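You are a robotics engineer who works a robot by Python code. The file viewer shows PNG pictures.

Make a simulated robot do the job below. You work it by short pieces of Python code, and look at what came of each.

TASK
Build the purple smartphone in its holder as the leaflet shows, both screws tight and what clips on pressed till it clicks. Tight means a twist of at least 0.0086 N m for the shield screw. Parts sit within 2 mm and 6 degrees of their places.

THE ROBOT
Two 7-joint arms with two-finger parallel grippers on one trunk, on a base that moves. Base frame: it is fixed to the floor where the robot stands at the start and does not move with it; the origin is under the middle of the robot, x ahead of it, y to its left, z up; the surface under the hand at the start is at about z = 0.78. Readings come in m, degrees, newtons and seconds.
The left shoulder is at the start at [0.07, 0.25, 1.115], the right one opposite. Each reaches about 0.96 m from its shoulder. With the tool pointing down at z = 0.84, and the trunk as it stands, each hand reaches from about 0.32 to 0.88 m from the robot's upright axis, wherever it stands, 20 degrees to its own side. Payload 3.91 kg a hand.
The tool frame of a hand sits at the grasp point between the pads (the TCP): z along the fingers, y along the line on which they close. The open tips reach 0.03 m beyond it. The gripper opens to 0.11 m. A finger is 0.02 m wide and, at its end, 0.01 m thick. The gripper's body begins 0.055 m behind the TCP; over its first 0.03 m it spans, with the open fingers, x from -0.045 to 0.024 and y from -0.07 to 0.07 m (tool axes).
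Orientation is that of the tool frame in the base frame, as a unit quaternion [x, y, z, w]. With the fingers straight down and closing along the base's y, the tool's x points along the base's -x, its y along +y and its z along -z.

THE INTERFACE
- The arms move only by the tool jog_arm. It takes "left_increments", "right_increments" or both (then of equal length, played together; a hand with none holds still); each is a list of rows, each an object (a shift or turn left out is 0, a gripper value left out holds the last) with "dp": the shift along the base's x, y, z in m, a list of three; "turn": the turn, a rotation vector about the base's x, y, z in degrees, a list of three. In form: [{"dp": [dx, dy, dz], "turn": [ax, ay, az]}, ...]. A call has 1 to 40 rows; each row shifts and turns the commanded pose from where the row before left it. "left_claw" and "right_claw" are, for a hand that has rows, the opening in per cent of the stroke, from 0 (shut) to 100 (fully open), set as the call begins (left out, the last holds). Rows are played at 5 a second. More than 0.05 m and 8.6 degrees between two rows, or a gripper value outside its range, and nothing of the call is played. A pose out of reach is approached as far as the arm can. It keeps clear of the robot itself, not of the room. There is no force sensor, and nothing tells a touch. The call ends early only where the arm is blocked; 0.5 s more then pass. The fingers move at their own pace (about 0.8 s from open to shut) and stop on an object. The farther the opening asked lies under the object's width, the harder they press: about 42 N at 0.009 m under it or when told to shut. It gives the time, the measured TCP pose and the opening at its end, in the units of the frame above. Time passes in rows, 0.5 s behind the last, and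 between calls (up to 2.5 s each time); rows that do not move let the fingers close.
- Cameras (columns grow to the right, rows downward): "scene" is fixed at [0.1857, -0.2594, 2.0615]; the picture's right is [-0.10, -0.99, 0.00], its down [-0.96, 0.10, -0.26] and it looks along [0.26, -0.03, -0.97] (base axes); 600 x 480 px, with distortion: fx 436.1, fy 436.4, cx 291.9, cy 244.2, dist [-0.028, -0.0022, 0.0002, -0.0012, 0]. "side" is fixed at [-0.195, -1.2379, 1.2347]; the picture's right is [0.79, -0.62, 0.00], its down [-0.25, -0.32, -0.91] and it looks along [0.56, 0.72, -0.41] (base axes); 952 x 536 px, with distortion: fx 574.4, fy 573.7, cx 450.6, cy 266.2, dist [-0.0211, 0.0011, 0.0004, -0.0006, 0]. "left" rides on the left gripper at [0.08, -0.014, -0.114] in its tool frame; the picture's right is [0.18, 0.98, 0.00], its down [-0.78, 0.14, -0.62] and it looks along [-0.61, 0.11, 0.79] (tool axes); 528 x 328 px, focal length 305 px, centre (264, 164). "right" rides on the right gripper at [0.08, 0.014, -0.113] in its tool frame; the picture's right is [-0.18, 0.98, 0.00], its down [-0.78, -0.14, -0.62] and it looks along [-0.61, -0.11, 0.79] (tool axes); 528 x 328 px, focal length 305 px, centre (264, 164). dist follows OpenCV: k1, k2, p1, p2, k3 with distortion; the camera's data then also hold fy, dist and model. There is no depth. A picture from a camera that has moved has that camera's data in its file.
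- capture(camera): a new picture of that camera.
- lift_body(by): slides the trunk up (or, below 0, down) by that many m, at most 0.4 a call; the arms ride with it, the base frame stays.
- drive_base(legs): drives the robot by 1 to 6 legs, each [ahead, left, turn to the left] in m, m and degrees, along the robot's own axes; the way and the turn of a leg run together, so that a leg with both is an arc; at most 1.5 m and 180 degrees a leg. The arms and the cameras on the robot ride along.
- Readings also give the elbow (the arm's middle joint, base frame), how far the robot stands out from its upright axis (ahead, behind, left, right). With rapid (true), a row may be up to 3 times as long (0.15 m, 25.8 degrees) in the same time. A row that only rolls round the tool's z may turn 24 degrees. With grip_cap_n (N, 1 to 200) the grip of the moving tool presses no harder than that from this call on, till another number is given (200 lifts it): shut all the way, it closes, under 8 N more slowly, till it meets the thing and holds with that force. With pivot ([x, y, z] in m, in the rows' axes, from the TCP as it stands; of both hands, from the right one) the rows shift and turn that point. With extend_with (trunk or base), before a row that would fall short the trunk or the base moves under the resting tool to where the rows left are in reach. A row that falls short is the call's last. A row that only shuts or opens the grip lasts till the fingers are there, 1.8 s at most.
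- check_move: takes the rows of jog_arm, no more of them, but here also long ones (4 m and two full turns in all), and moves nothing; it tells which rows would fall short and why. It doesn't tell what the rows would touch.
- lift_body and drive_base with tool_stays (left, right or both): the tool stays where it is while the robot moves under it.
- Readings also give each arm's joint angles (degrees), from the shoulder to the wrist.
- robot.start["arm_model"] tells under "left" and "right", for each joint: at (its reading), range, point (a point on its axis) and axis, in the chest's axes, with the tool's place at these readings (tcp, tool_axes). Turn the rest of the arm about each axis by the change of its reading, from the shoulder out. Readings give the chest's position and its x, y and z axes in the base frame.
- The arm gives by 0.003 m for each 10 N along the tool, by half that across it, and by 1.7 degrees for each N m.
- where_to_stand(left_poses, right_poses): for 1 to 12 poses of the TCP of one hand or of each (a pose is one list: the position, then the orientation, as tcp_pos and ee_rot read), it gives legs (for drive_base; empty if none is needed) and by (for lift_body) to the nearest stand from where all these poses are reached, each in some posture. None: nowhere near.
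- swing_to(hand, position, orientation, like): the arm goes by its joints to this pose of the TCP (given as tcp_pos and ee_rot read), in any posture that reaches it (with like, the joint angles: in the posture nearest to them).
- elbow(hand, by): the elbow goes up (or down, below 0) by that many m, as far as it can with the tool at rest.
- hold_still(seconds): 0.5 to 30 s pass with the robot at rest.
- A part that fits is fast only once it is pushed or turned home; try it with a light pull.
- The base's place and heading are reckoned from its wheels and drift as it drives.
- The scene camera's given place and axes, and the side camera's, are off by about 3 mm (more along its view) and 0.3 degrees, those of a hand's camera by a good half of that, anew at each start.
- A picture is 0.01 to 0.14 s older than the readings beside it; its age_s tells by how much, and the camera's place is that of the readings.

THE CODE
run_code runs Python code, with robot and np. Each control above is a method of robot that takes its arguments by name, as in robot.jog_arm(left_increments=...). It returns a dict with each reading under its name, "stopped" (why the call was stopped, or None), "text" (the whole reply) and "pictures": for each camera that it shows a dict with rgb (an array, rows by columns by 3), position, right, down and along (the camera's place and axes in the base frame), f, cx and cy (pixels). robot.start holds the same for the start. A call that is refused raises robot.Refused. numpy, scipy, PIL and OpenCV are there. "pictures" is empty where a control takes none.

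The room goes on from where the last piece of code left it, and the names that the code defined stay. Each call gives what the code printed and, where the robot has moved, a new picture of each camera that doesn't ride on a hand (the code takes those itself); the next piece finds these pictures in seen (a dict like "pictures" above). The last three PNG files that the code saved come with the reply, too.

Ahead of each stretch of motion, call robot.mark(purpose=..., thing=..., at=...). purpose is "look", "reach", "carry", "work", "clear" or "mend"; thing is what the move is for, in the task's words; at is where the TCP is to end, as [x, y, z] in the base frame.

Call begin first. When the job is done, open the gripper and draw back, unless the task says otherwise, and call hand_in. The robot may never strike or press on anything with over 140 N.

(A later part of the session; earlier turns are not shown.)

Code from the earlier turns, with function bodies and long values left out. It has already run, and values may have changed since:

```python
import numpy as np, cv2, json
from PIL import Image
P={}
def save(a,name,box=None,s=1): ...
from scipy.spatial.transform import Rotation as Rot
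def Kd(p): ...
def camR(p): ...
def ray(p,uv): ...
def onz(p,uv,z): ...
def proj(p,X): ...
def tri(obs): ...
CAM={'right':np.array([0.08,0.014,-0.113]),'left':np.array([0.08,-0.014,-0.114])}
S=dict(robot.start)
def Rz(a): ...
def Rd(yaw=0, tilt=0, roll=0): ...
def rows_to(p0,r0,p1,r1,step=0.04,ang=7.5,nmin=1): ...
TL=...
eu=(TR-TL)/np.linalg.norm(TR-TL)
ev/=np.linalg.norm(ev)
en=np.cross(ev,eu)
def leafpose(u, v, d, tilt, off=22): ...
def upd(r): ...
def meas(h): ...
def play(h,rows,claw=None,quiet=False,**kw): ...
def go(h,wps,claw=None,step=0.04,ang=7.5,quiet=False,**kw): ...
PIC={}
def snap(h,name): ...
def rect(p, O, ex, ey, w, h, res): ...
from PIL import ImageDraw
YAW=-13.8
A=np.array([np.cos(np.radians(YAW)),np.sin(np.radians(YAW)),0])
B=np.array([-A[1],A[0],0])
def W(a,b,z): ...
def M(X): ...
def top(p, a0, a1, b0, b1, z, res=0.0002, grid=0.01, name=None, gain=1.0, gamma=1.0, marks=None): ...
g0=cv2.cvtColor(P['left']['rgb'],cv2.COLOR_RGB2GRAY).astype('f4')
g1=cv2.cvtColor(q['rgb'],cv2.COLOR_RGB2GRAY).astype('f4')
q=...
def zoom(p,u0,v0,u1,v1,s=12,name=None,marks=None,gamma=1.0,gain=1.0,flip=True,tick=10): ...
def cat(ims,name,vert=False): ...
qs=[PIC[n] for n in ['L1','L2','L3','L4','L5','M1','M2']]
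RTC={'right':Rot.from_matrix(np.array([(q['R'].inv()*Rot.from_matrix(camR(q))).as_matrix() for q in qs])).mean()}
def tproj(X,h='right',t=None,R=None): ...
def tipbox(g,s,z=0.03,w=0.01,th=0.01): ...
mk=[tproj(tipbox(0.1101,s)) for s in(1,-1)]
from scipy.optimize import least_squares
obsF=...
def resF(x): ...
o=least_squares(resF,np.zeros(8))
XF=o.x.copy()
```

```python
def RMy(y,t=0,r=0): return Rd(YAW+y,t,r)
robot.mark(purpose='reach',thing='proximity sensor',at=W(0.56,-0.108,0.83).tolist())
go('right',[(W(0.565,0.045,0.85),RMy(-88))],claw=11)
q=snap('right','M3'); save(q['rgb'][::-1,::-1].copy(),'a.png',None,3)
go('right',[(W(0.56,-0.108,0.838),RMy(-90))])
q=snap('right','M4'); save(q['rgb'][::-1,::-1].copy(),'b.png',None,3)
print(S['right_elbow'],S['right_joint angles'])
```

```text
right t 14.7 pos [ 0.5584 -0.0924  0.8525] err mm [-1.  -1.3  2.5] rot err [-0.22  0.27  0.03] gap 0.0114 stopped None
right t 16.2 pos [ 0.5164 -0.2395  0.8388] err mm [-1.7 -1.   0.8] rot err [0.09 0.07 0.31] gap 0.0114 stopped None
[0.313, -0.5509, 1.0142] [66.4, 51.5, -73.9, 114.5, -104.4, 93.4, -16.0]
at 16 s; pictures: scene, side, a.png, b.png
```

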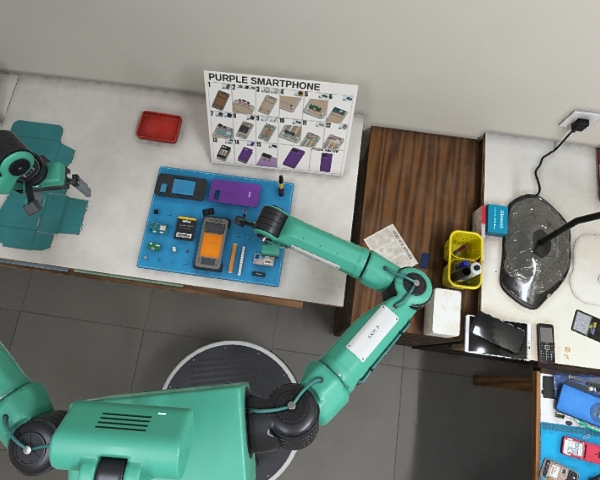

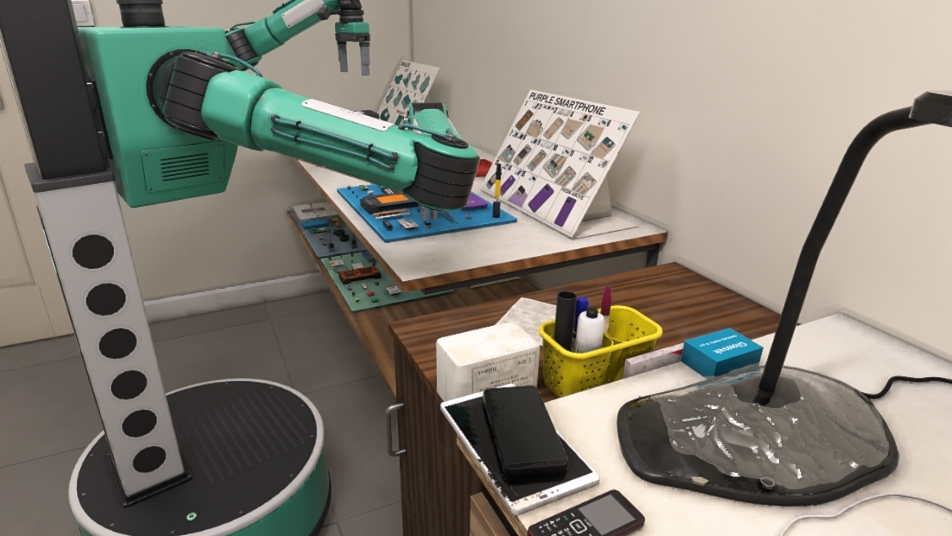

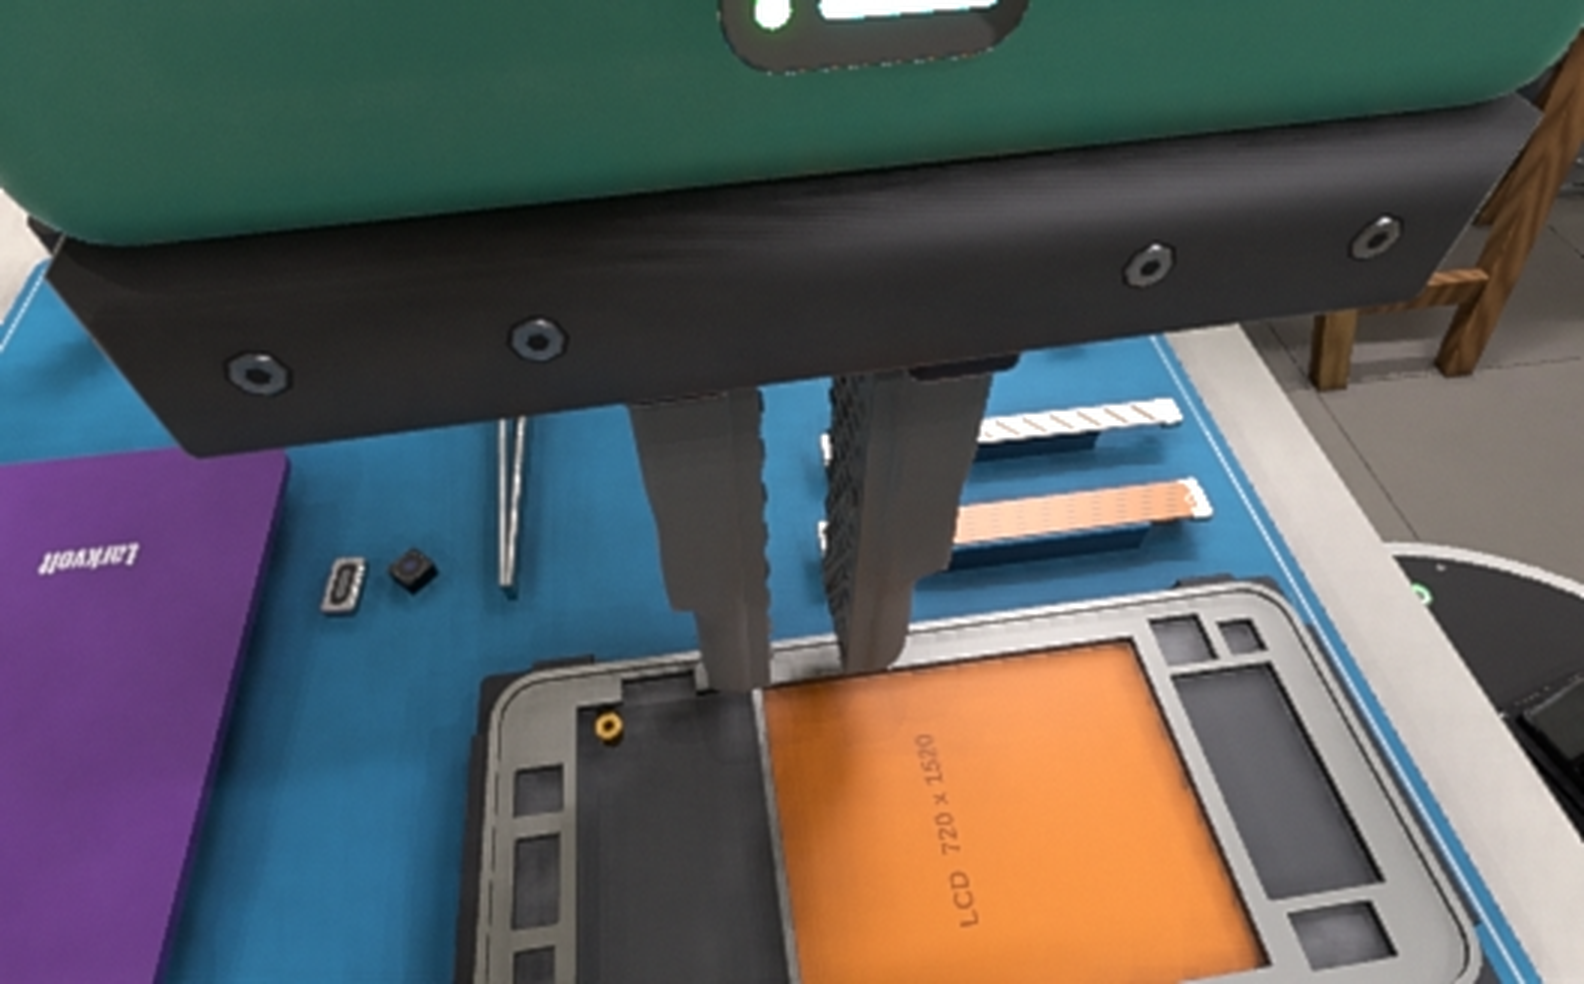

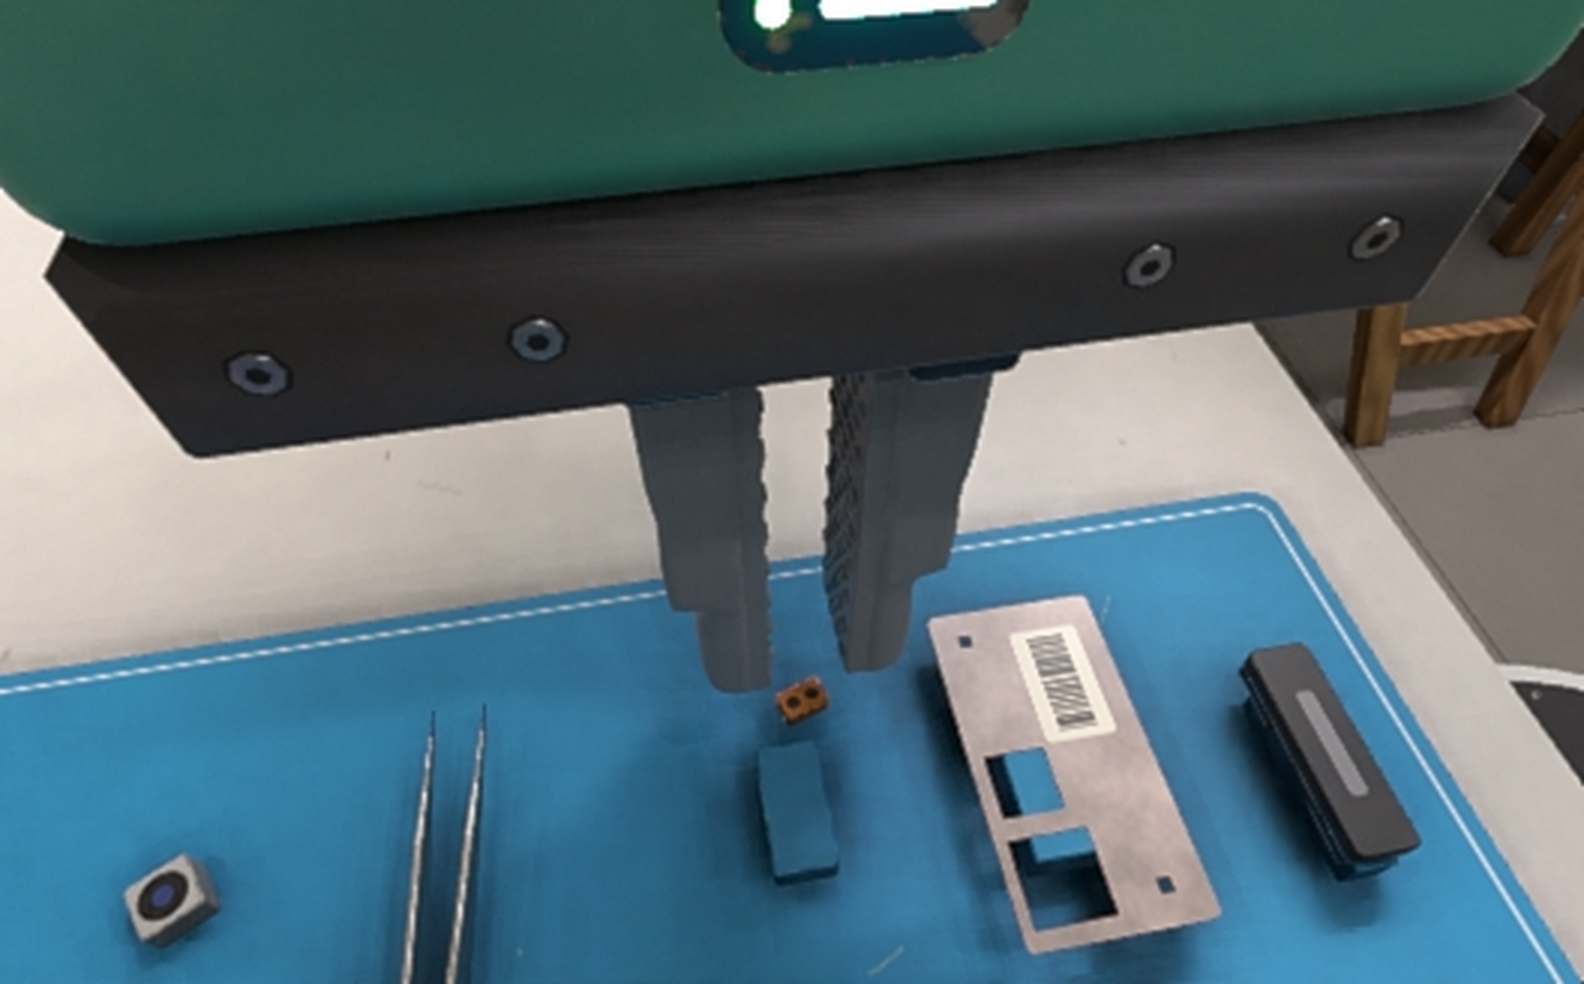

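```python
PIC['S0']=dict(P['right']); PIC['S0']['hand']='right'; PIC['S0']['gap']=0.11
def gray(im): return cv2.cvtColor(im,cv2.COLOR_RGB2GRAY).astype('f4')
def masked(p,uv,m=6):
    u,v=uv
    if u<m or u>527-m or v<m or v>327-m: return True
    if v>225-(u-55)*0.127-m and 20<u<480: return True
    if v>170 and u>460: return True
    g=p.get('gap',0.0114)
    for s in (1,-1):
        pts=np.vstack([tproj([[x,s*(g/2+y),z]],t=CAM['right']+XF[:3]/1000) for x in(-.01,.01) for y,z in((0,.03),(.011,.03),(0.016,0.008),(0.02,-.04),(0,-0.04))])
        if cv2.pointPolygonTest(cv2.convexHull(pts.astype('f4')),(float(u),float(v)),True)>-m: return True
    return False
def patch(p,X,ex,ey,half,res):
    return rect(p,np.array(X)-ex*half-ey*half,ex,ey,2*half+res*1.5,2*half+res*1.5,res)
def match(p0,p1,X,ex,ey,half=0.004,srch=0.003,res=0.00015):
    a=patch(p0,X,ex,ey,half,res).astype('f4'); n=int(round(srch/res)); b=patch(p1,X,ex,ey,half+n*res,res).astype('f4')
    a=cv2.GaussianBlur(a,(0,0),2); b=cv2.GaussianBlur(b,(0,0),2)
    c=cv2.matchTemplate(b,a,cv2.TM_CCOEFF_NORMED); j,i=np.unravel_index(c.argmax(),c.shape)
    if not(0<i<c.shape[1]-1 and 0<j<c.shape[0]-1): return None,0
    dx=(c[j,i-1]-c[j,i+1])/(2*(c[j,i-1]-2*c[j,i]+c[j,i+1])); dy=(c[j-1,i]-c[j+1,i])/(2*(c[j-1,i]-2*c[j,i]+c[j+1,i]))
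    return np.array(X)+ex*(i+dx-n)*res+ey*(j+dy-n)*res,c[j,i]
TRK=[]
Ls=['L1','L2','L3','L4','L5']
for i,n0 in enumerate(Ls):
    p0=PIC[n0]
    for uv in cv2.goodFeaturesToTrack(gray(p0['rgb']),200,0.05,10)[:,0]:
        if masked(p0,uv,10): continue
        o,v=ray(p0,uv); X=o+v*((TL-o)@en)/(v@en)
        if not(0.005<(X-TL)@eu<0.415 and 0.005<(X-TL)@ev<0.295): continue
        t={n0:np.array(uv,float)}
        for n1 in Ls[i+1:]:
            if masked(PIC[n1],proj(PIC[n1],X),11): continue
            Y,c=match(p0,PIC[n1],X,eu,ev,0.005,0.004)
            if c>0.93: t[n1]=proj(PIC[n1],Y)
        if len(t)>1: TRK.append(t)
print(len(TRK))
from collections import Counter
print(Counter(tuple(t) for t in TRK))
res=[tri([(PIC[n],uv) for n,uv in t.items()]) for t in TRK]
print(np.percentile([max(r[1]) for r in res],[10,50,90]))
cat([top(PIC['M2'],0.56,0.69,-0.01,0.13,0.797,0.0002,0.01),top(PIC['M3'],0.56,0.69,-0.01,0.13,0.797,0.0002,0.01)],'a.png')
cat([top(PIC['M2'],0.55,0.69,-0.14,0.0,0.784,0.0002,0.01),top(PIC['M4'],0.55,0.69,-0.14,0.0,0.784,0.0002,0.01)],'b.png')
```

```text
36
Counter({('L4', 'L5'): 20, ('L1', 'L4'): 9, ('L2', 'L3'): 7})
[0.01  0.025 0.105]
at 16 s; pictures: a.png, b.png
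```

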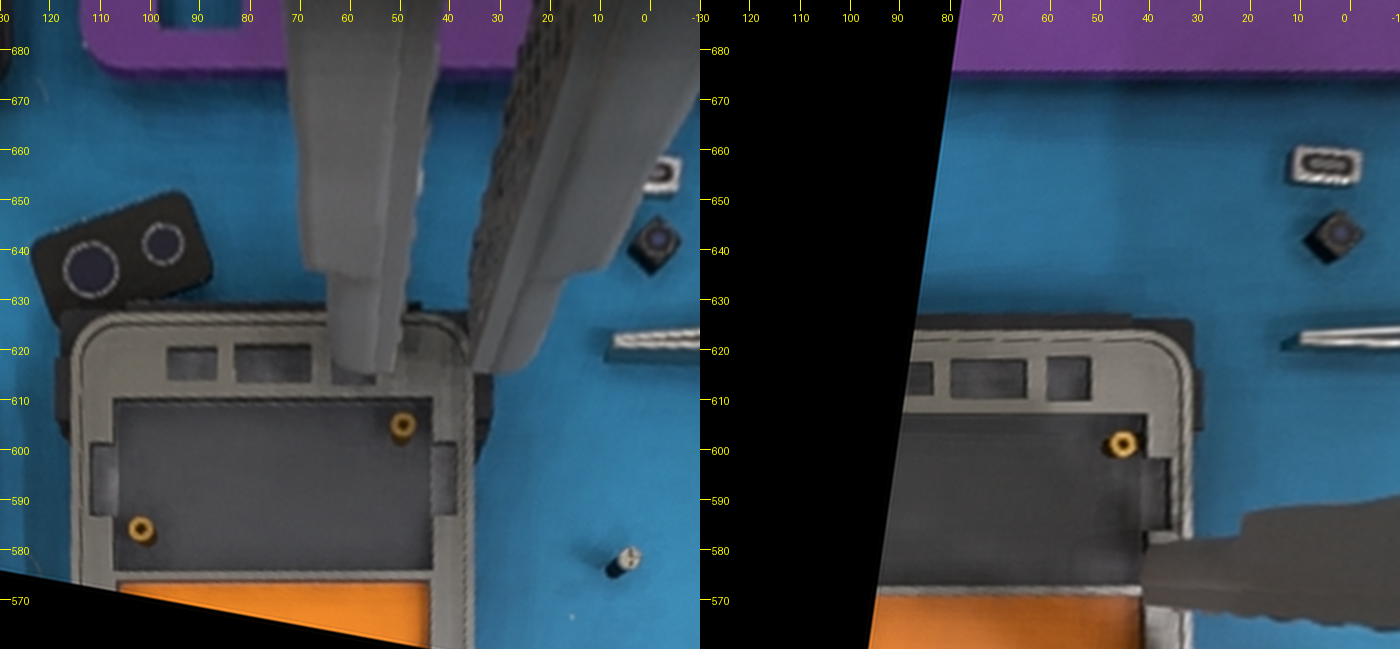

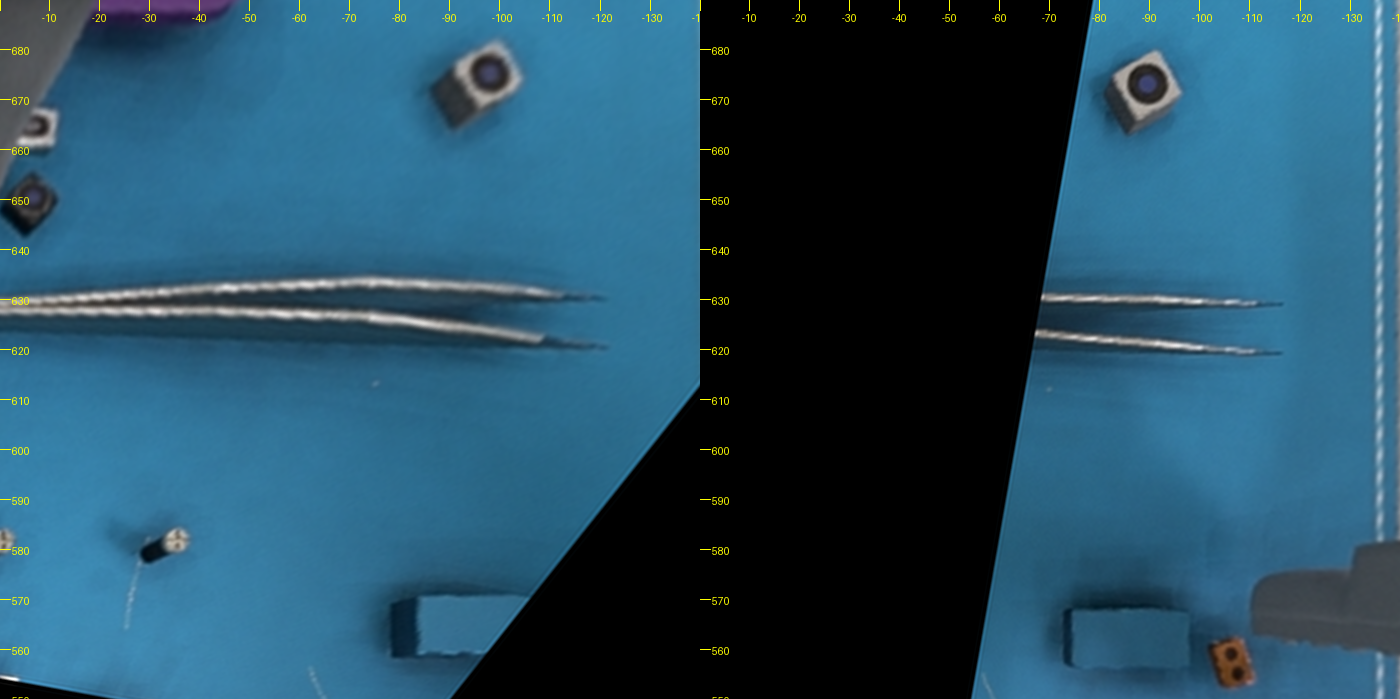

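```python
def px(n,a,b,z): return proj(PIC[n],W(a/1000,b/1000,z/1000))
def refine(t,half=0.003,srch=0.0012,verbose=True,z=None):
    ns=list(t); 
    if z is None: z=tri([(PIC[n],t[n]) for n in ns])[0][2]
    X0=onz(PIC[ns[0]],t[ns[0]],z); out={ns[0]:t[ns[0]]}; cs=[]
    for n in ns[1:]:
        X1=onz(PIC[n],t[n],z); p1=dict(PIC[n]); p1['position']=np.array(p1['position'])+X0-X1
        Y,c=match(PIC[ns[0]],p1,X0,-B,-A,half,srch,0.0001); cs.append(round(float(c),2))
        out[n]=proj(p1,Y) if c>0.7 else t[n]
    if verbose: print(cs,[(out[n]-t[n]).round(2) for n in ns[1:]])
    return out
F={}
F['bossR']=refine({'M2':px('M2',604.9,49.5,797),'M3':px('M3',601.2,45.3,797)},0.002)
F['fcam']=refine({'M1':px('M1',647,-5.5,786),'M2':px('M2',642,-1.8,797),'M3':px('M3',643.3,2,797)},0.002)
F['scam']=refine({'M1':px('M1',671.2,-96.5,786),'M2':px('M2',675,-98.3,784),'M4':px('M4',673.2,-89.8,784)},0.004)
F['speck']=refine({'M2':px('M2',613.2,-75.3,784),'M4':px('M4',612.1,-70,784)},0.0015)
F['ear']=refine({'M1':px('M1',662,-3,786),'M3':px('M3',657,5,797)},0.004)
F['tw1']={'M2':px('M2',630.3,-121.5,784),'M4':px('M4',629,-116.8,784),'M1':px('M1',628.7,-120,786)}
F['tw2']={'M2':px('M2',620.4,-121.8,784),'M4':px('M4',619.3,-116.8,784)}
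F['scr']=refine({'M1':px('M1',681,126,786),'M2':px('M2',681,125.7,786)},0.003,z=0.784)
F['pk']={'M2':px('M2',621.0,67.7,797),'M3':px('M3',618.5,64.5,797)}
MNT={'right':np.zeros(6),'left':np.zeros(6)}
def cor(p,x=None):
    # the picture with its camera's mount error taken out
    x=MNT[p['hand']] if x is None else x
    raw=p.get('raw') or (np.array(p['position'],float),camR(p))
    q=dict(p); q['raw']=raw; R=raw[1]@Rot.from_rotvec(x[3:],degrees=True).as_matrix()
    q['position']=raw[0]+raw[1]@x[:3]/1000; q['right'],q['down'],q['along']=R.T
    return q
def BA(tracks,h='right',pr=True):
    names=sorted({n for t in tracks for n in t})
    def f(x):
        Q={n:(cor(PIC[n],x) if PIC[n].get('hand')==h else PIC[n]) for n in names}; r=[]
        for t in tracks:
            X,_=tri([(Q[n],uv) for n,uv in t.items()])
            for n,uv in t.items(): r+=list((proj(Q[n],X)-uv)/0.2)
        return np.r_[r,x[:3]/2.0,x[3:]/0.2]
    o=least_squares(f,MNT[h],loss='soft_l1',diff_step=None)
    if pr: print('mount',o.x,'sd',np.sqrt(np.diag(np.linalg.inv(o.jac.T@o.jac))),'rms px',0.2*np.sqrt((o.fun[:-6]**2).mean()))
    return o.x
x=BA(TRK+list(F.values())); MNT['right']=x
for n in PIC:
    if PIC[n].get('hand'): PIC[n]=cor(PIC[n])
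for k,t in F.items():
    X,e=tri([(PIC[n],uv) for n,uv in t.items()]); print(k,(M(X)*1000).round(2),e)
print('mount shift in tool axes',RTC['right'].apply(x[:3]))
```

```text
[0.95] [array([-0.33, -0.23])]
[0.88, 0.86] [array([0.05, 0.1 ]), array([-0.16,  0.37])]
[0.97, 0.99] [array([0.19, 0.28]), array([-0.08,  0.06])]
[0.89] [array([-0.19,  0.02])]
[0.93] [array([-0.05, -0.02])]
[0.86] [array([-0.86,  0.1 ])]
mount [0.7573 0.7596 0.4151 0.02   0.1001 0.0286] sd [0.2398 0.1502 0.3333 0.0828 0.0591 0.0228] rms px 0.24281197649065792
bossR [599.79  51.5  811.87] [0.11, 0.11]
fcam [646.51  -3.18 791.65] [0.22, 0.28, 0.1]
scam [667.48 -87.08 796.07] [1.11, 0.53, 0.63]
speck [611.47 -69.43 790.38] [0.02, 0.02]
ear [661.77  -1.41 789.44] [0.06, 0.06]
tw1 [ 628.84 -115.74  788.87] [0.22, 0.53, 0.73]
tw2 [ 618.72 -114.87  789.7 ] [0.02, 0.02]
scr [681.16 125.97 787.5 ] [0.34, 0.34]
pk [616.18  68.06 809.1 ] [0.39, 0.39]
mount shift in tool axes [-0.9752  0.5934 -0.1397]
at 16 s; pictures: none, as the robot has not moved
```

```python
old=PIC['M4']; q=snap('right','M4b')
print(old['raw'][0],q['position'],old['age_s'],q['age_s']); print(old['raw'][1][:,2],q['along'])
print(cv2.phaseCorrelate(gray(old['rgb'])[:128,30:200],gray(q['rgb'])[:128,30:200]))
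for n in ['M1','M2','M3','M4']:
    p=PIC[n]; print(n,M(p['raw'][0]),(p['cmd'][1].inv().apply(p['raw'][0]-p['cmd'][0])*1000).round(1),(p['R'].inv().apply(p['raw'][0]-p['tcp'])*1000).round(1),p['age_s'])
```

```text
[ 0.5499 -0.1647  0.9525] [ 0.5499 -0.1647  0.9525] 0.127 0.127
[-0.2475 -0.5644 -0.7875] [-0.2476 -0.5644 -0.7875]
((-0.0064740190579613, 3.0088982875042802e-05), 0.9961736304892435)
M1 [0.5998 0.0325 0.966 ] [  80.2   12.5 -116. ] [  78.8   13.6 -115.9] 0.111
M2 [0.5343 0.0627 0.9654] [  80.7   12.7 -115.4] [  78.2   14.5 -114.2] 0.128
M3 [0.5773 0.1239 0.9646] [  78.4   15.1 -114.6] [  79.4   15.4 -112.5] 0.111
M4 [ 0.5733 -0.0288  0.9525] [  79.2   13.3 -114.5] [  80.7   15.  -113.6] 0.127
at 16 s; pictures: none, as the robot has not moved
```

```python
PIC['M4b']=cor(PIC['M4b'])
cat([top(PIC['S0'],0.47,0.76,-0.15,0.13,0.787,0.00035,0.02),top(PIC['M4'],0.47,0.76,-0.15,0.13,0.787,0.00035,0.02)],'a.png')
cat([top(PIC['M2'],0.47,0.76,-0.15,0.13,0.787,0.00035,0.02),top(PIC['M3'],0.47,0.76,-0.15,0.13,0.787,0.00035,0.02)],'b.png')
Xs=np.array([tri([(PIC[n],uv) for n,uv in t.items()])[0] for t in TRK])
for t,X in zip(TRK,Xs): print(list(t),((X-TL)@np.c_[eu,ev,en]*1000).round(1),end='; ')
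```

```text
['L1', 'L4'] [220.3 131.9   3.7]; ['L1', 'L4'] [220.1 122.7   3.5]; ['L1', 'L4'] [212.4 124.2   3.4]; ['L1', 'L4'] [213.  133.9   3.8]; ['L1', 'L4'] [251.1 131.1   3.5]; ['L1', 'L4'] [260.  124.4   3.4]; ['L1', 'L4'] [201.9 121.2   3.7]; ['L1', 'L4'] [247.7 140.3   3.6]; ['L1', 'L4'] [208.8 118.4   3.5]; ['L2', 'L3'] [382.  135.3   6.7]; ['L2', 'L3'] [399.7 121.6   6.7]; ['L2', 'L3'] [396.2 129.2   6.7]; ['L2', 'L3'] [275.8 117.1   7.4]; ['L2', 'L3'] [406.6 116.9   6.5]; ['L2', 'L3'] [400.3 133.4   6.8]; ['L2', 'L3'] [402.8 127.5   6.6]; ['L4', 'L5'] [179.3 214.9  15.2]; ['L4', 'L5'] [187.1 213.1  14.7]; ['L4', 'L5'] [200.3 211.9  15. ]; ['L4', 'L5'] [ 35.2 189.5  12.7]; ['L4', 'L5'] [184.7 219.4  15.2]; ['L4', 'L5'] [ 50.8 194.   12.8]; ['L4', 'L5'] [ 58.  196.   12.7]; ['L4', 'L5'] [ 51.7 187.1  12.9]; ['L4', 'L5'] [287.8 157.3  14.7]; ['L4', 'L5'] [251.8 186.1  14.5]; ['L4', 'L5'] [260.9 226.4  15.7]; ['L4', 'L5'] [205.8 205.3  14.9]; ['L4', 'L5'] [283.2 201.7  15.1]; ['L4', 'L5'] [267.9 202.8  15.1]; ['L4', 'L5'] [ 88.1 189.2  13.4]; ['L4', 'L5'] [270.8 193.7  13.8]; ['L4', 'L5'] [ 62.9 190.8  13.1]; ['L4', 'L5'] [245.2 223.   15.3]; ['L4', 'L5'] [ 64.2 198.1  13.1]; ['L4', 'L5'] [282.2 220.6  15.3];
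at 16 s; pictures: a.png, b.png
```

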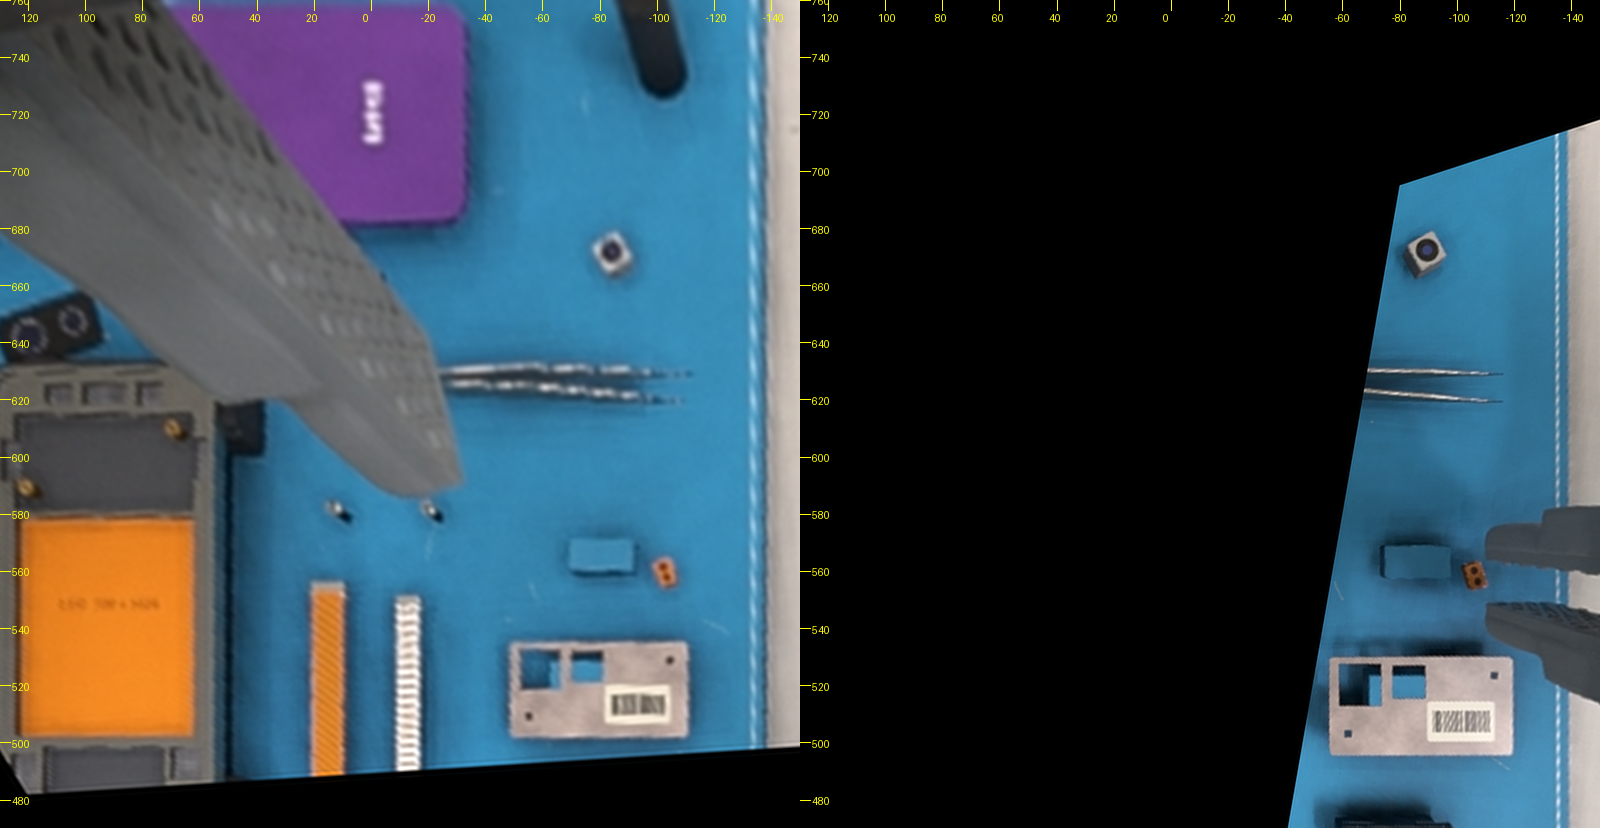

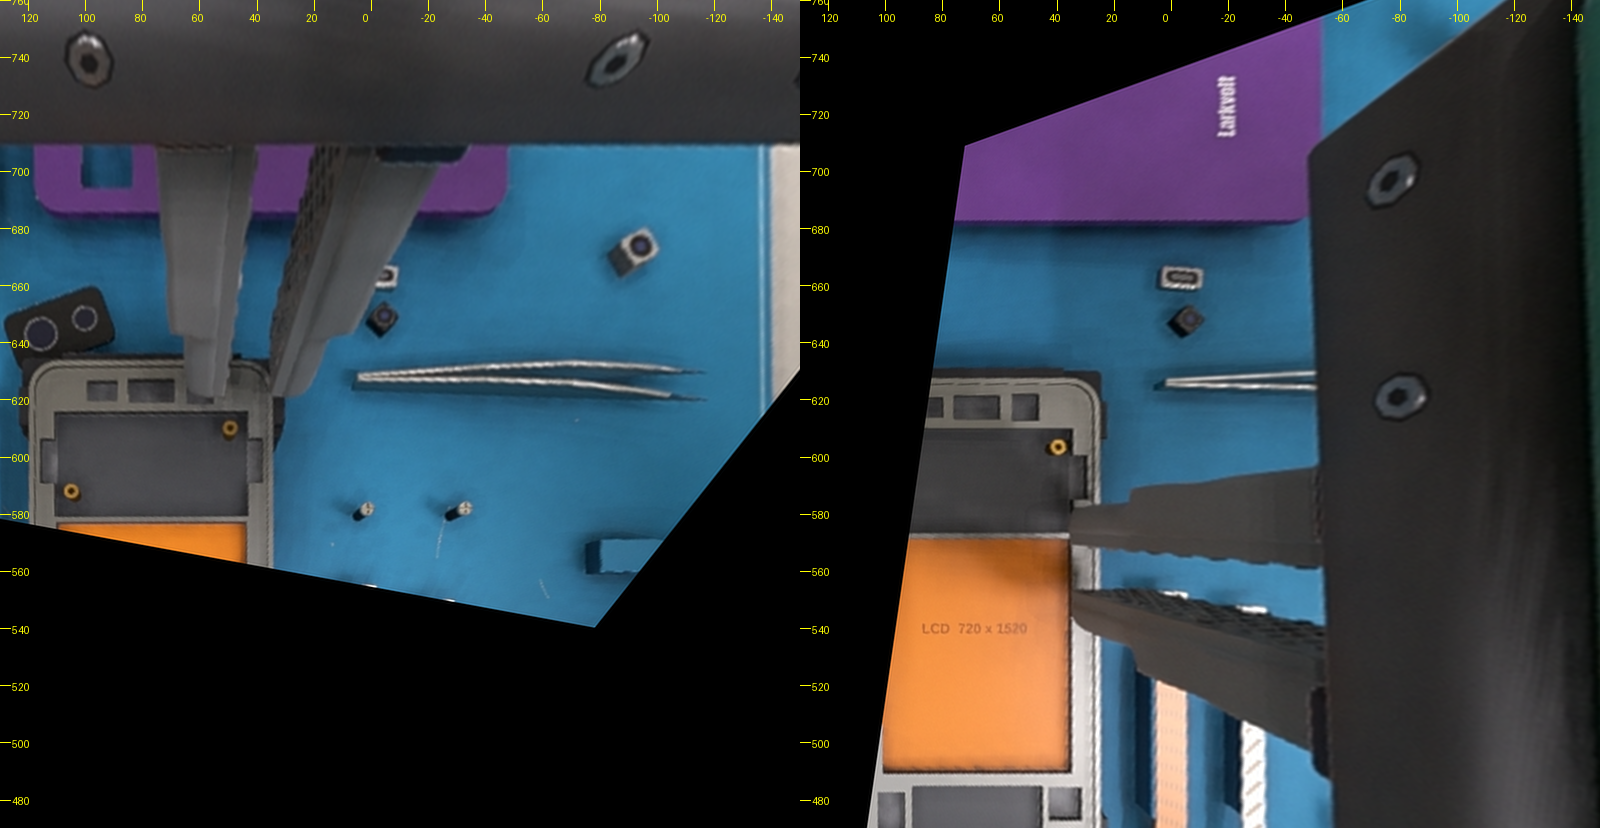

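```python
def pxr(n,x,y,x0=0): # from the last two pictures
    return px(n,760-y*0.35,130-(x-x0)*0.35,787)
F['lcd']=refine({'M3':pxr('M3',974,628,800),'S0':pxr('S0',109,604)},0.012,0.002,z=0.805)
F['lark']=refine({'M3':pxr('M3',1227,106,800),'S0':pxr('S0',373,112)},0.012,0.002,z=0.798)
F['sh1']=refine({'M4':pxr('M4',1494,675,800),'S0':pxr('S0',670,660)},0.003,z=0.797)
F['sh2']=refine({'M4':pxr('M4',1348,733,800),'S0':pxr('S0',529,716)},0.003,z=0.797)
F['sens']=refine({'M4':pxr('M4',1475,575,800),'S0':pxr('S0',665,572)},0.005,z=0.79)
F['scr2']=refine({'M4':pxr('M4',1339,591,800),'M2':pxr('M2',544,589),'S0':pxr('S0',535,590)},0.005,z=0.787)
F['scr3']=refine({'M2':pxr('M2',439,543),'S0':pxr('S0',429,546)},0.005,z=0.787)
F['lens2']=refine({'M2':pxr('M2',84,318),'M1':px('M1',647.3,100.5,786),'S0':pxr('S0',72,321)},0.005,z=0.79)
F['lens1']=refine({'M2':pxr('M2',41,333),'S0':pxr('S0',28,336)},0.006,z=0.79)
F['bossL']=refine({'M2':pxr('M2',71,491),'S0':pxr('S0',27,487)},0.0025,z=0.81)
F['bossR'].update(refine({'M2':F['bossR']['M2'],'S0':pxr('S0',173,428)},0.0025,z=0.81))
F['scam'].update(refine({'M1':F['scam']['M1'],'S0':pxr('S0',612,252)},0.004,z=0.793))
F['pk']=refine({'M2':px('M2',617.3,75.5,797),'M3':px('M3',614.4,72.3,797),'S0':pxr('S0',103,393)},0.010,z=0.809)
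F['pkc']=refine({'M2':px('M2',610.2,43.5,797),'M3':px('M3',607.2,40.5,797)},0.002,z=0.809)
F['blk']=refine({'M4':pxr('M4',1416,562,800),'S0':pxr('S0',601,555)},0.013,z=0.795)
def BA2(tracks,sp=1.0,sr=0.1,h='right',fitf=False):
    names=sorted({n for t in tracks for n in t}); N=len(names)
    X0=np.array([tri([(PIC[n],uv) for n,uv in t.items()])[0] for t in tracks])*1000
    def cams(x):
        Q={}
        for i,n in enumerate(names):
            q=cor(PIC[n],x[:6]); d=x[7+6*i:13+6*i]; R=Rot.from_rotvec(d[3:],degrees=True).as_matrix()@camR(q)
            Q[n]=(q['position']*1000+d[:3],R,305.4*(1+x[6]/100))
        return Q
    idx={n:[(j,t[n]) for j,t in enumerate(tracks) if n in t] for n in names}
    def f(x):
        Q=cams(x); X=x[7+6*N:].reshape(-1,3); r=[]
        for n in names:
            o,R,ff=Q[n]; Xc=(X[[j for j,_ in idx[n]]]-o)@R
            r.append(((Xc[:,:2]/Xc[:,2:]*ff+[264,164]-np.array([u for _,u in idx[n]]))/0.2).ravel())
        d=x[7:7+6*N].reshape(-1,6)
        Ls_=np.array([j for j,t in enumerate(tracks) if list(t)[0][0]=='L'],int)
        if len(Ls_):
            Y=X[Ls_]-X[Ls_].mean(0); nn=np.linalg.svd(Y)[2][2]; nn*=np.sign(nn@en); r.append(Y@nn/0.2)
        return np.r_[np.concatenate(r),x[:3]/2,x[3:6]/0.2,x[6]/(1 if fitf else 0.001),(d[:,:3]/sp).ravel(),(d[:,3:]/sr).ravel()]
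    o=least_squares(f,np.r_[MNT[h],0,np.zeros(6*N),X0.ravel()],loss='soft_l1',max_nfev=60)
    print('mount',o.x[:7],'cost',o.cost,'n',len(o.fun)-len(o.x))
    for i,n in enumerate(names): d=o.x[7+6*i:13+6*i]; print(n,M(d[:3]).round(2),M(d[3:]).round(2),' cmd-cam',(M(PIC[n]['cmd'][0]+PIC[n]['cmd'][1].apply(CAM[h])-PIC[n]['raw'][0])*1000).round(1) if 'cmd' in PIC[n] else '',' tcp-cam',(M(PIC[n]['tcp']+PIC[n]['R'].apply(CAM[h])-PIC[n]['raw'][0])*1000).round(1) if 'cmd' in PIC[n] else '')
    return o,o.x[7+6*N:].reshape(-1,3),cams(o.x)
o,X,Q=BA2(TRK+list(F.values()))
for k,x in zip(F,X[len(TRK):]): print(k,M(x).round(1),[((lambda c:c[:2]/c[2]*Q[n][2]+[264,164]-uv)((x-Q[n][0])@Q[n][1])).round(1).tolist() for n,uv in F[k].items()])
```

```text
[0.64] [array([0., 0.])]
[0.89] [array([-0.04,  0.05])]
[0.95] [array([ 0.1 , -0.01])]
[0.95] [array([0.03, 0.1 ])]
[0.7] [array([0., 0.])]
[-0.07, 0.19] [array([0., 0.]), array([0., 0.])]
[0.72] [array([-0.18,  0.37])]
[0.0, 0.72] [array([0., 0.]), array([-0.04, -0.  ])]
[0.69] [array([0., 0.])]
[0.66] [array([0., 0.])]
[0.69] [array([0., 0.])]
[0.82] [array([-0.08,  0.09])]
[0.0, 0.0] [array([0., 0.]), array([0., 0.])]
[0.0] [array([0., 0.])]
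[0.35] [array([0., 0.])]
mount [ 1.6591  0.9849  0.6049  0.0421 -0.1797 -0.0284 -0.    ] cost 37.198605532468385 n 109
L1 [-0.01 -0.19 -0.17] [ 0.01  0.   -0.  ]  cmd-cam [-1.3 -0.1 -1.8]  tcp-cam [-2.  -0.6 -1.5]
L2 [-0.17  0.13  0.02] [ 0.01  0.01 -0.01]  cmd-cam [ 0.   0.9 -2.4]  tcp-cam [-0.2 -0.7  1.5]
L3 [ 0.18 -0.13 -0.03] [-0.01 -0.   -0.  ]  cmd-cam [-0.   0.8 -1.7]  tcp-cam [ 0.2 -0.4 -0.9]
L4 [-0.05  0.34  0.58] [-0.07 -0.02  0.03]  cmd-cam [ 0.5 -1.3 -2. ]  tcp-cam [-2.4 -0.6 -0.5]
L5 [ 0.05 -0.14 -0.35] [ 0.06  0.02 -0.02]  cmd-cam [ 0.6 -0.4 -2.7]  tcp-cam [-1.6 -0.1 -0.9]
M1 [-0.08  0.59 -0.93] [-0.04  0.09 -0.02]  cmd-cam [ 0.2  1.5 -3. ]  tcp-cam [-1.2  0.4 -2.9]
M2 [-0.36  0.01  0.06] [ 0.04 -0.03  0.01]  cmd-cam [ 0.7  1.3 -2.4]  tcp-cam [-1.8 -0.5 -1.2]
M3 [-0.06  0.34  0.75] [ 0.02  0.01 -0.01]  cmd-cam [-1.1  1.6 -1.6]  tcp-cam [-1.4  0.6  0.5]
M4 [ 0.13 -0.82  0.39] [-0.01 -0.01 -0.01]  cmd-cam [ 0.7  0.8 -1.5]  tcp-cam [-1.  -0.7 -0.6]
S0 [ 0.38 -0.21 -0.36] [-0.05 -0.04 -0.  ]  cmd-cam   tcp-cam 
bossR [599.9  51.2 811.4] [[-0.9, 0.2], [-0.1, -0.3], [0.2, -0.0]]
fcam [645.8  -2.5 792.9] [[-0.0, -0.0], [-0.0, 0.0], [0.0, -0.0]]
scam [668.1 -88.3 794.8] [[0.2, -0.2], [-0.1, 0.1], [0.0, 0.1], [0.0, 0.1]]
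speck [612.1 -71.1 788.6] [[0.0, 0.0], [-0.0, 0.0]]
ear [660.8  -0.5 791. ] [[-0.0, -0.0], [0.0, -0.0]]
tw1 [ 629.1 -117.3  787.4] [[0.0, -0.5], [0.1, -0.1], [-0.2, 0.1]]
tw2 [ 619.2 -116.8  788.4] [[-0.0, -0.0], [0.0, -0.0]]
scr [680.4 125.4 788.1] [[-0.2, -0.1], [0.2, 0.1]]
pk [612.1  75.4 807.9] [[1.1, 0.0], [0.0, 0.1], [-0.3, -0.7]]
lcd [544.1  75.1 806.8] [[-0.1, -0.0], [-0.2, 0.3]]
lark [712.   -9.2 800. ] [[-0.0, -0.0], [-0.0, 0.1]]
sh1 [ 527.2 -108.4  798.3] [[-0.0, -0.0], [-0.1, 0.1]]
sh2 [508.3 -60.7 798.4] [[-0.0, -0.0], [-0.0, 0.0]]
sens [ 559.2 -105.5  791.4] [[-0.0, -0.0], [-0.0, 0.0]]
scr2 [553.5 -59.6 788.5] [[0.0, 0.1], [0.0, 0.1], [0.2, -0.3]]
scr3 [569.6 -23.  788.4] [[0.0, 0.0], [0.0, -0.1]]
lens2 [645.8  98.6 791.1] [[-1.7, -0.1], [0.2, 0.1], [0.1, -0.1]]
lens1 [641.5 114.7 790. ] [[-0.0, -0.0], [0.0, 0.1]]
bossL [581.6 100.1 809.3] [[-0.0, -0.0], [-0.0, 0.0]]
pkc [605.7  44.8 806.5] [[0.1, -0.5], [0.3, 0.2]]
blk [564.  -84.2 794.7] [[0.0, 0.0], [0.0, -0.0]]
at 16 s; pictures: none, as the robot has not moved
```

```python
def pxraw(n,a,b,z): return proj(cor(PIC[n],np.zeros(6)),W(a/1000,b/1000,z/1000))
F['pk']=refine({'M2':pxraw('M2',617.3,75.5,797),'M3':pxraw('M3',614.4,72.3,797)},0.009,z=0.807)
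F['pkc']=refine({'M2':pxraw('M2',610.2,43.5,797),'M3':pxraw('M3',607.2,40.5,797)},0.002,z=0.807)
F['lens2']=refine({'M2':pxr('M2',84,318),'M1':pxraw('M1',647.3,100.5,786),'S0':pxr('S0',72,321)},0.0045,z=0.791)
F['bossR']=refine({'M2':pxraw('M2',604.9,49.5,797),'M3':pxraw('M3',601.2,45.3,797)},0.002,z=0.81)
for k in ['tw1','tw2']: F.pop(k,None)
for sp,sr,ff in [(0.05,0.005,False),(0.05,0.005,True),(0.5,0.05,True)]:
    print('---',sp,sr,ff)
    o,X,Q=BA2(TRK+list(F.values()),sp,sr,fitf=ff)
    for k,x in zip(F,X[len(TRK):]): print(k,M(x).round(1),[((lambda c:c[:2]/c[2]*Q[n][2]+[264,164]-uv)((x-Q[n][0])@Q[n][1])).round(1).tolist() for n,uv in F[k].items()])
```

```text
[0.78] [array([-0.68, -0.27])]
[0.98] [array([-0.62, -0.02])]
[0.79, 0.72] [array([ 0.33, -0.1 ]), array([-0.01,  0.03])]
[0.95] [array([-0.33, -0.23])]
--- 0.05 0.005 False
mount [ 1.7015  1.3579  0.2932  0.0111 -0.2039  0.0977  0.    ] cost 82.42180645795122 n 101
L1 [-0.13 -0.08  0.  ] [-0.  0. -0.]  cmd-cam [-1.3 -0.1 -1.8]  tcp-cam [-2.  -0.6 -1.5]
L2 [-0.01  0.    0.01] [ 0.  0. -0.]  cmd-cam [ 0.   0.9 -2.4]  tcp-cam [-0.2 -0.7  1.5]
L3 [ 0.01 -0.   -0.01] [-0.  0.  0.]  cmd-cam [-0.   0.8 -1.7]  tcp-cam [ 0.2 -0.4 -0.9]
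L4 [0.15 0.06 0.11] [-0. -0.  0.]  cmd-cam [ 0.5 -1.3 -2. ]  tcp-cam [-2.4 -0.6 -0.5]
L5 [-0.01  0.02 -0.3 ] [ 0.  0. -0.]  cmd-cam [ 0.6 -0.4 -2.7]  tcp-cam [-1.6 -0.1 -0.9]
M1 [-0.45 -0.09 -0.11] [0. 0. 0.]  cmd-cam [ 0.2  1.5 -3. ]  tcp-cam [-1.2  0.4 -2.9]
M2 [ 0.02 -0.    0.03] [ 0. -0. -0.]  cmd-cam [ 0.7  1.3 -2.4]  tcp-cam [-1.8 -0.5 -1.2]
M3 [0.   0.04 0.01] [ 0. -0.  0.]  cmd-cam [-1.1  1.6 -1.6]  tcp-cam [-1.4  0.6  0.5]
M4 [ 0.01 -0.03  0.02] [-0. -0. -0.]  cmd-cam [ 0.7  0.8 -1.5]  tcp-cam [-1.  -0.7 -0.6]
S0 [ 0.03 -0.01 -0.  ] [-0. -0. -0.]  cmd-cam   tcp-cam 
bossR [599.6  51.7 813.8] [[-0.1, 0.2], [-0.2, -0.1]]
fcam [646.1  -3.1 793.1] [[0.1, -0.1], [-0.5, -0.1], [0.6, 0.0]]
scam [667.4 -87.7 796.1] [[1.3, -1.2], [-0.1, -0.0], [0.2, 0.5], [0.2, -0.0]]
speck [611.7 -70.2 790.4] [[-0.0, -0.0], [0.0, -0.0]]
ear [661.2  -1.3 790.9] [[-0.1, -0.3], [0.5, -0.0]]
scr [681.2 125.5 788.5] [[-0.2, -0.1], [0.7, 0.1]]
pk [612.   75.3 811.5] [[-0.1, 0.1], [-0.1, -0.1]]
lcd [544.9  75.4 809.1] [[-0.2, -0.0], [-0.2, 1.0]]
lark [711.1  -9.  801.2] [[0.1, 0.0], [-0.0, -0.3]]
sh1 [ 527.1 -107.6  798.8] [[-0.0, -0.0], [-0.1, 0.1]]
sh2 [508.4 -59.9 798.9] [[-0.1, -0.0], [-0.2, 0.1]]
sens [ 559.2 -104.6  792. ] [[-0.0, -0.0], [-0.0, 0.0]]
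scr2 [553.6 -58.7 790. ] [[-0.0, 0.2], [0.1, 0.0], [0.3, -0.0]]
scr3 [569.6 -22.5 790. ] [[-0.0, -0.0], [-0.0, 0.1]]
lens2 [647.2  99.8 790.8] [[0.3, 0.1], [-0.1, -0.1], [-0.4, 0.1]]
lens1 [640.6 113.8 793.1] [[0.0, 0.0], [-0.0, -0.0]]
bossL [581.3  99.4 812.5] [[-0.0, -0.1], [-0.0, 0.2]]
pkc [605.4  46.  811.5] [[0.0, -0.0], [0.0, 0.0]]
blk [563.9 -83.4 795.4] [[0.0, 0.0], [0.0, -0.0]]
--- 0.05 0.005 True
mount [ 1.2794  1.5082 -1.5917  0.0288 -0.0419  0.0645  0.9026] cost 76.39925138455264 n 101
L1 [-0.26 -0.11 -0.  ] [-0.  0. -0.]  cmd-cam [-1.3 -0.1 -1.8]  tcp-cam [-2.  -0.6 -1.5]
L2 [-0.    0.01  0.  ] [ 0. -0.  0.]  cmd-cam [ 0.   0.9 -2.4]  tcp-cam [-0.2 -0.7  1.5]
L3 [ 0.   -0.01 -0.01] [-0.  0. -0.]  cmd-cam [-0.   0.8 -1.7]  tcp-cam [ 0.2 -0.4 -0.9]
L4 [0.14 0.06 0.42] [-0. -0.  0.]  cmd-cam [ 0.5 -1.3 -2. ]  tcp-cam [-2.4 -0.6 -0.5]
L5 [-0.    0.01 -0.11] [ 0.  0. -0.]  cmd-cam [ 0.6 -0.4 -2.7]  tcp-cam [-1.6 -0.1 -0.9]
M1 [-0.26 -0.04 -0.14] [ 0.  0. -0.]  cmd-cam [ 0.2  1.5 -3. ]  tcp-cam [-1.2  0.4 -2.9]
M2 [ 0.03 -0.01  0.04] [-0. -0. -0.]  cmd-cam [ 0.7  1.3 -2.4]  tcp-cam [-1.8 -0.5 -1.2]
M3 [-0.01  0.05 -0.  ] [ 0. -0.  0.]  cmd-cam [-1.1  1.6 -1.6]  tcp-cam [-1.4  0.6  0.5]
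M4 [ 0.02 -0.04  0.02] [-0. -0. -0.]  cmd-cam [ 0.7  0.8 -1.5]  tcp-cam [-1.  -0.7 -0.6]
S0 [ 0.02 -0.   -0.  ] [-0. -0. -0.]  cmd-cam   tcp-cam 
bossR [599.8  51.7 813.6] [[-0.1, 0.2], [-0.2, -0.1]]
fcam [646.2  -3.1 793.2] [[0.1, -0.1], [-0.7, -0.1], [0.5, 0.0]]
scam [667.8 -87.3 796.1] [[1.7, -1.3], [-0.1, 0.1], [0.1, 0.2], [0.1, 0.1]]
speck [611.9 -69.9 790.6] [[-0.1, -0.1], [0.1, -0.0]]
ear [661.4  -1.2 791.1] [[-0.1, -0.2], [0.5, -0.0]]
scr [681.2 125.8 788.6] [[-0.3, -0.1], [0.8, 0.1]]
pk [612.2  75.4 811.2] [[-0.1, 0.2], [-0.1, -0.1]]
lcd [544.8  75.4 809.2] [[-0.2, -0.0], [-0.2, 0.9]]
lark [711.3  -8.8 801.6] [[0.0, 0.0], [0.0, -0.0]]
sh1 [ 527.3 -107.3  799.5] [[-0.0, -0.0], [-0.1, 0.0]]
sh2 [508.5 -59.7 799.6] [[-0.0, -0.0], [-0.0, 0.0]]
sens [ 559.3 -104.3  792.7] [[0.0, 0.0], [0.0, -0.0]]
scr2 [553.7 -58.4 790.7] [[0.0, 0.1], [0.1, 0.0], [0.5, -0.1]]
scr3 [569.7 -22.4 790.4] [[0.0, 0.0], [0.0, -0.0]]
lens2 [647.1 100.  791.2] [[0.3, 0.1], [-0.1, -0.1], [-0.2, 0.1]]
lens1 [640.9 114.1 792.8] [[-0.0, -0.0], [0.0, 0.0]]
bossL [581.2  99.6 812.3] [[-0.0, -0.0], [-0.0, 0.1]]
pkc [605.5  46.  811.3] [[-0.0, 0.0], [-0.0, -0.0]]
blk [564.  -83.2 796. ] [[0.0, 0.0], [0.1, -0.1]]
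--- 0.5 0.05 True
mount [ 1.347   1.1159 -0.1137 -0.0001 -0.1164  0.0641  0.275 ] cost 11.956056804643946 n 101
L1 [-0.12 -0.27 -0.07] [ 0.    0.   -0.01]  cmd-cam [-1.3 -0.1 -1.8]  tcp-cam [-2.  -0.6 -1.5]
L2 [-0.18  0.07  0.07] [ 0.01  0.   -0.01]  cmd-cam [ 0.   0.9 -2.4]  tcp-cam [-0.2 -0.7  1.5]
L3 [ 0.2  -0.07 -0.07] [-0.01 -0.    0.  ]  cmd-cam [-0.   0.8 -1.7]  tcp-cam [ 0.2 -0.4 -0.9]
L4 [0.   0.31 0.6 ] [-0.06 -0.02  0.02]  cmd-cam [ 0.5 -1.3 -2. ]  tcp-cam [-2.4 -0.6 -0.5]
L5 [ 0.1  -0.02 -0.39] [ 0.05  0.01 -0.01]  cmd-cam [ 0.6 -0.4 -2.7]  tcp-cam [-1.6 -0.1 -0.9]
M1 [-0.25  0.26 -1.44] [0.   0.01 0.01]  cmd-cam [ 0.2  1.5 -3. ]  tcp-cam [-1.2  0.4 -2.9]
M2 [-0.03 -0.01  0.08] [ 0.01 -0.   -0.  ]  cmd-cam [ 0.7  1.3 -2.4]  tcp-cam [-1.8 -0.5 -1.2]
M3 [-0.13  0.4   0.79] [ 0. -0.  0.]  cmd-cam [-1.1  1.6 -1.6]  tcp-cam [-1.4  0.6  0.5]
M4 [ 0.2  -0.53  0.23] [-0.01 -0.01 -0.01]  cmd-cam [ 0.7  0.8 -1.5]  tcp-cam [-1.  -0.7 -0.6]
S0 [ 0.21 -0.19 -0.28] [-0.02 -0.01 -0.02]  cmd-cam   tcp-cam 
bossR [599.7  51.6 813.1] [[-0.0, 0.1], [-0.1, -0.0]]
fcam [645.6  -2.5 793.8] [[0.0, -0.0], [-0.0, -0.0], [0.1, 0.0]]
scam [667.9 -88.  795.3] [[0.0, 0.0], [-0.0, -0.0], [-0.0, 0.0], [0.0, 0.0]]
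speck [612.  -70.7 789.5] [[-0.0, -0.0], [0.0, -0.0]]
ear [660.6  -0.5 791.7] [[0.0, 0.0], [-0.0, 0.0]]
scr [680.2 124.8 789.1] [[-0.1, -0.0], [0.1, 0.0]]
pk [612.2  75.4 810.5] [[0.0, -0.0], [0.0, 0.0]]
lcd [544.2  75.3 807.8] [[-0.1, -0.0], [-0.1, 0.2]]
lark [711.7  -9.2 800.9] [[-0.0, -0.0], [-0.0, 0.0]]
sh1 [ 527.3 -108.   798.9] [[-0.0, -0.0], [-0.1, 0.1]]
sh2 [508.5 -60.3 798.9] [[-0.0, -0.0], [-0.1, 0.0]]
sens [ 559.3 -105.   792. ] [[-0.0, -0.0], [-0.0, 0.0]]
scr2 [553.6 -59.2 789.4] [[0.0, 0.1], [0.0, 0.0], [0.2, -0.2]]
scr3 [569.7 -22.8 789.4] [[0.0, 0.0], [0.0, -0.1]]
lens2 [646.8  99.6 790.8] [[-0.0, 0.0], [0.0, 0.0], [-0.0, -0.0]]
lens1 [641.2 114.1 791.7] [[0.0, 0.0], [-0.0, -0.0]]
bossL [581.5  99.6 811.1] [[-0.0, -0.0], [-0.0, 0.0]]
pkc [605.4  45.9 810.8] [[0.0, -0.1], [0.1, 0.0]]
blk [564.  -83.8 795.3] [[0.0, 0.0], [0.0, -0.0]]
at 16 s; pictures: none, as the robot has not moved
```

```python
MNT['right']=o.x[:6].copy(); FOC=305.4*(1+o.x[6]/100)
def setpose(p,pos,R):
    p['position']=np.array(pos); p['right'],p['down'],p['along']=np.array(R).T
for n in Q:
    PIC[n]=cor(PIC[n]); setpose(PIC[n],Q[n][0]/1000,Q[n][1]); PIC[n]['f']=FOC
ZM=0.7894; ZP=0.8106
top(PIC['M3'],0.465,0.63,0.03,0.12,ZP,0.00012,0.005,'a.png',gamma=0.8)
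cat([top(PIC['M2'],0.565,0.63,0.03,0.12,ZP,0.00007,0.005,gamma=0.7)],'b.png')
cat([top(PIC['M4'],0.545,0.575,-0.12,-0.09,0.792,0.00004,0.002,gamma=0.7),top(PIC['S0'],0.545,0.575,-0.12,-0.09,0.792,0.00004,0.002,gamma=0.7)],'c.png')
```

```text
at 16 s; pictures: a.png, b.png, c.png
```

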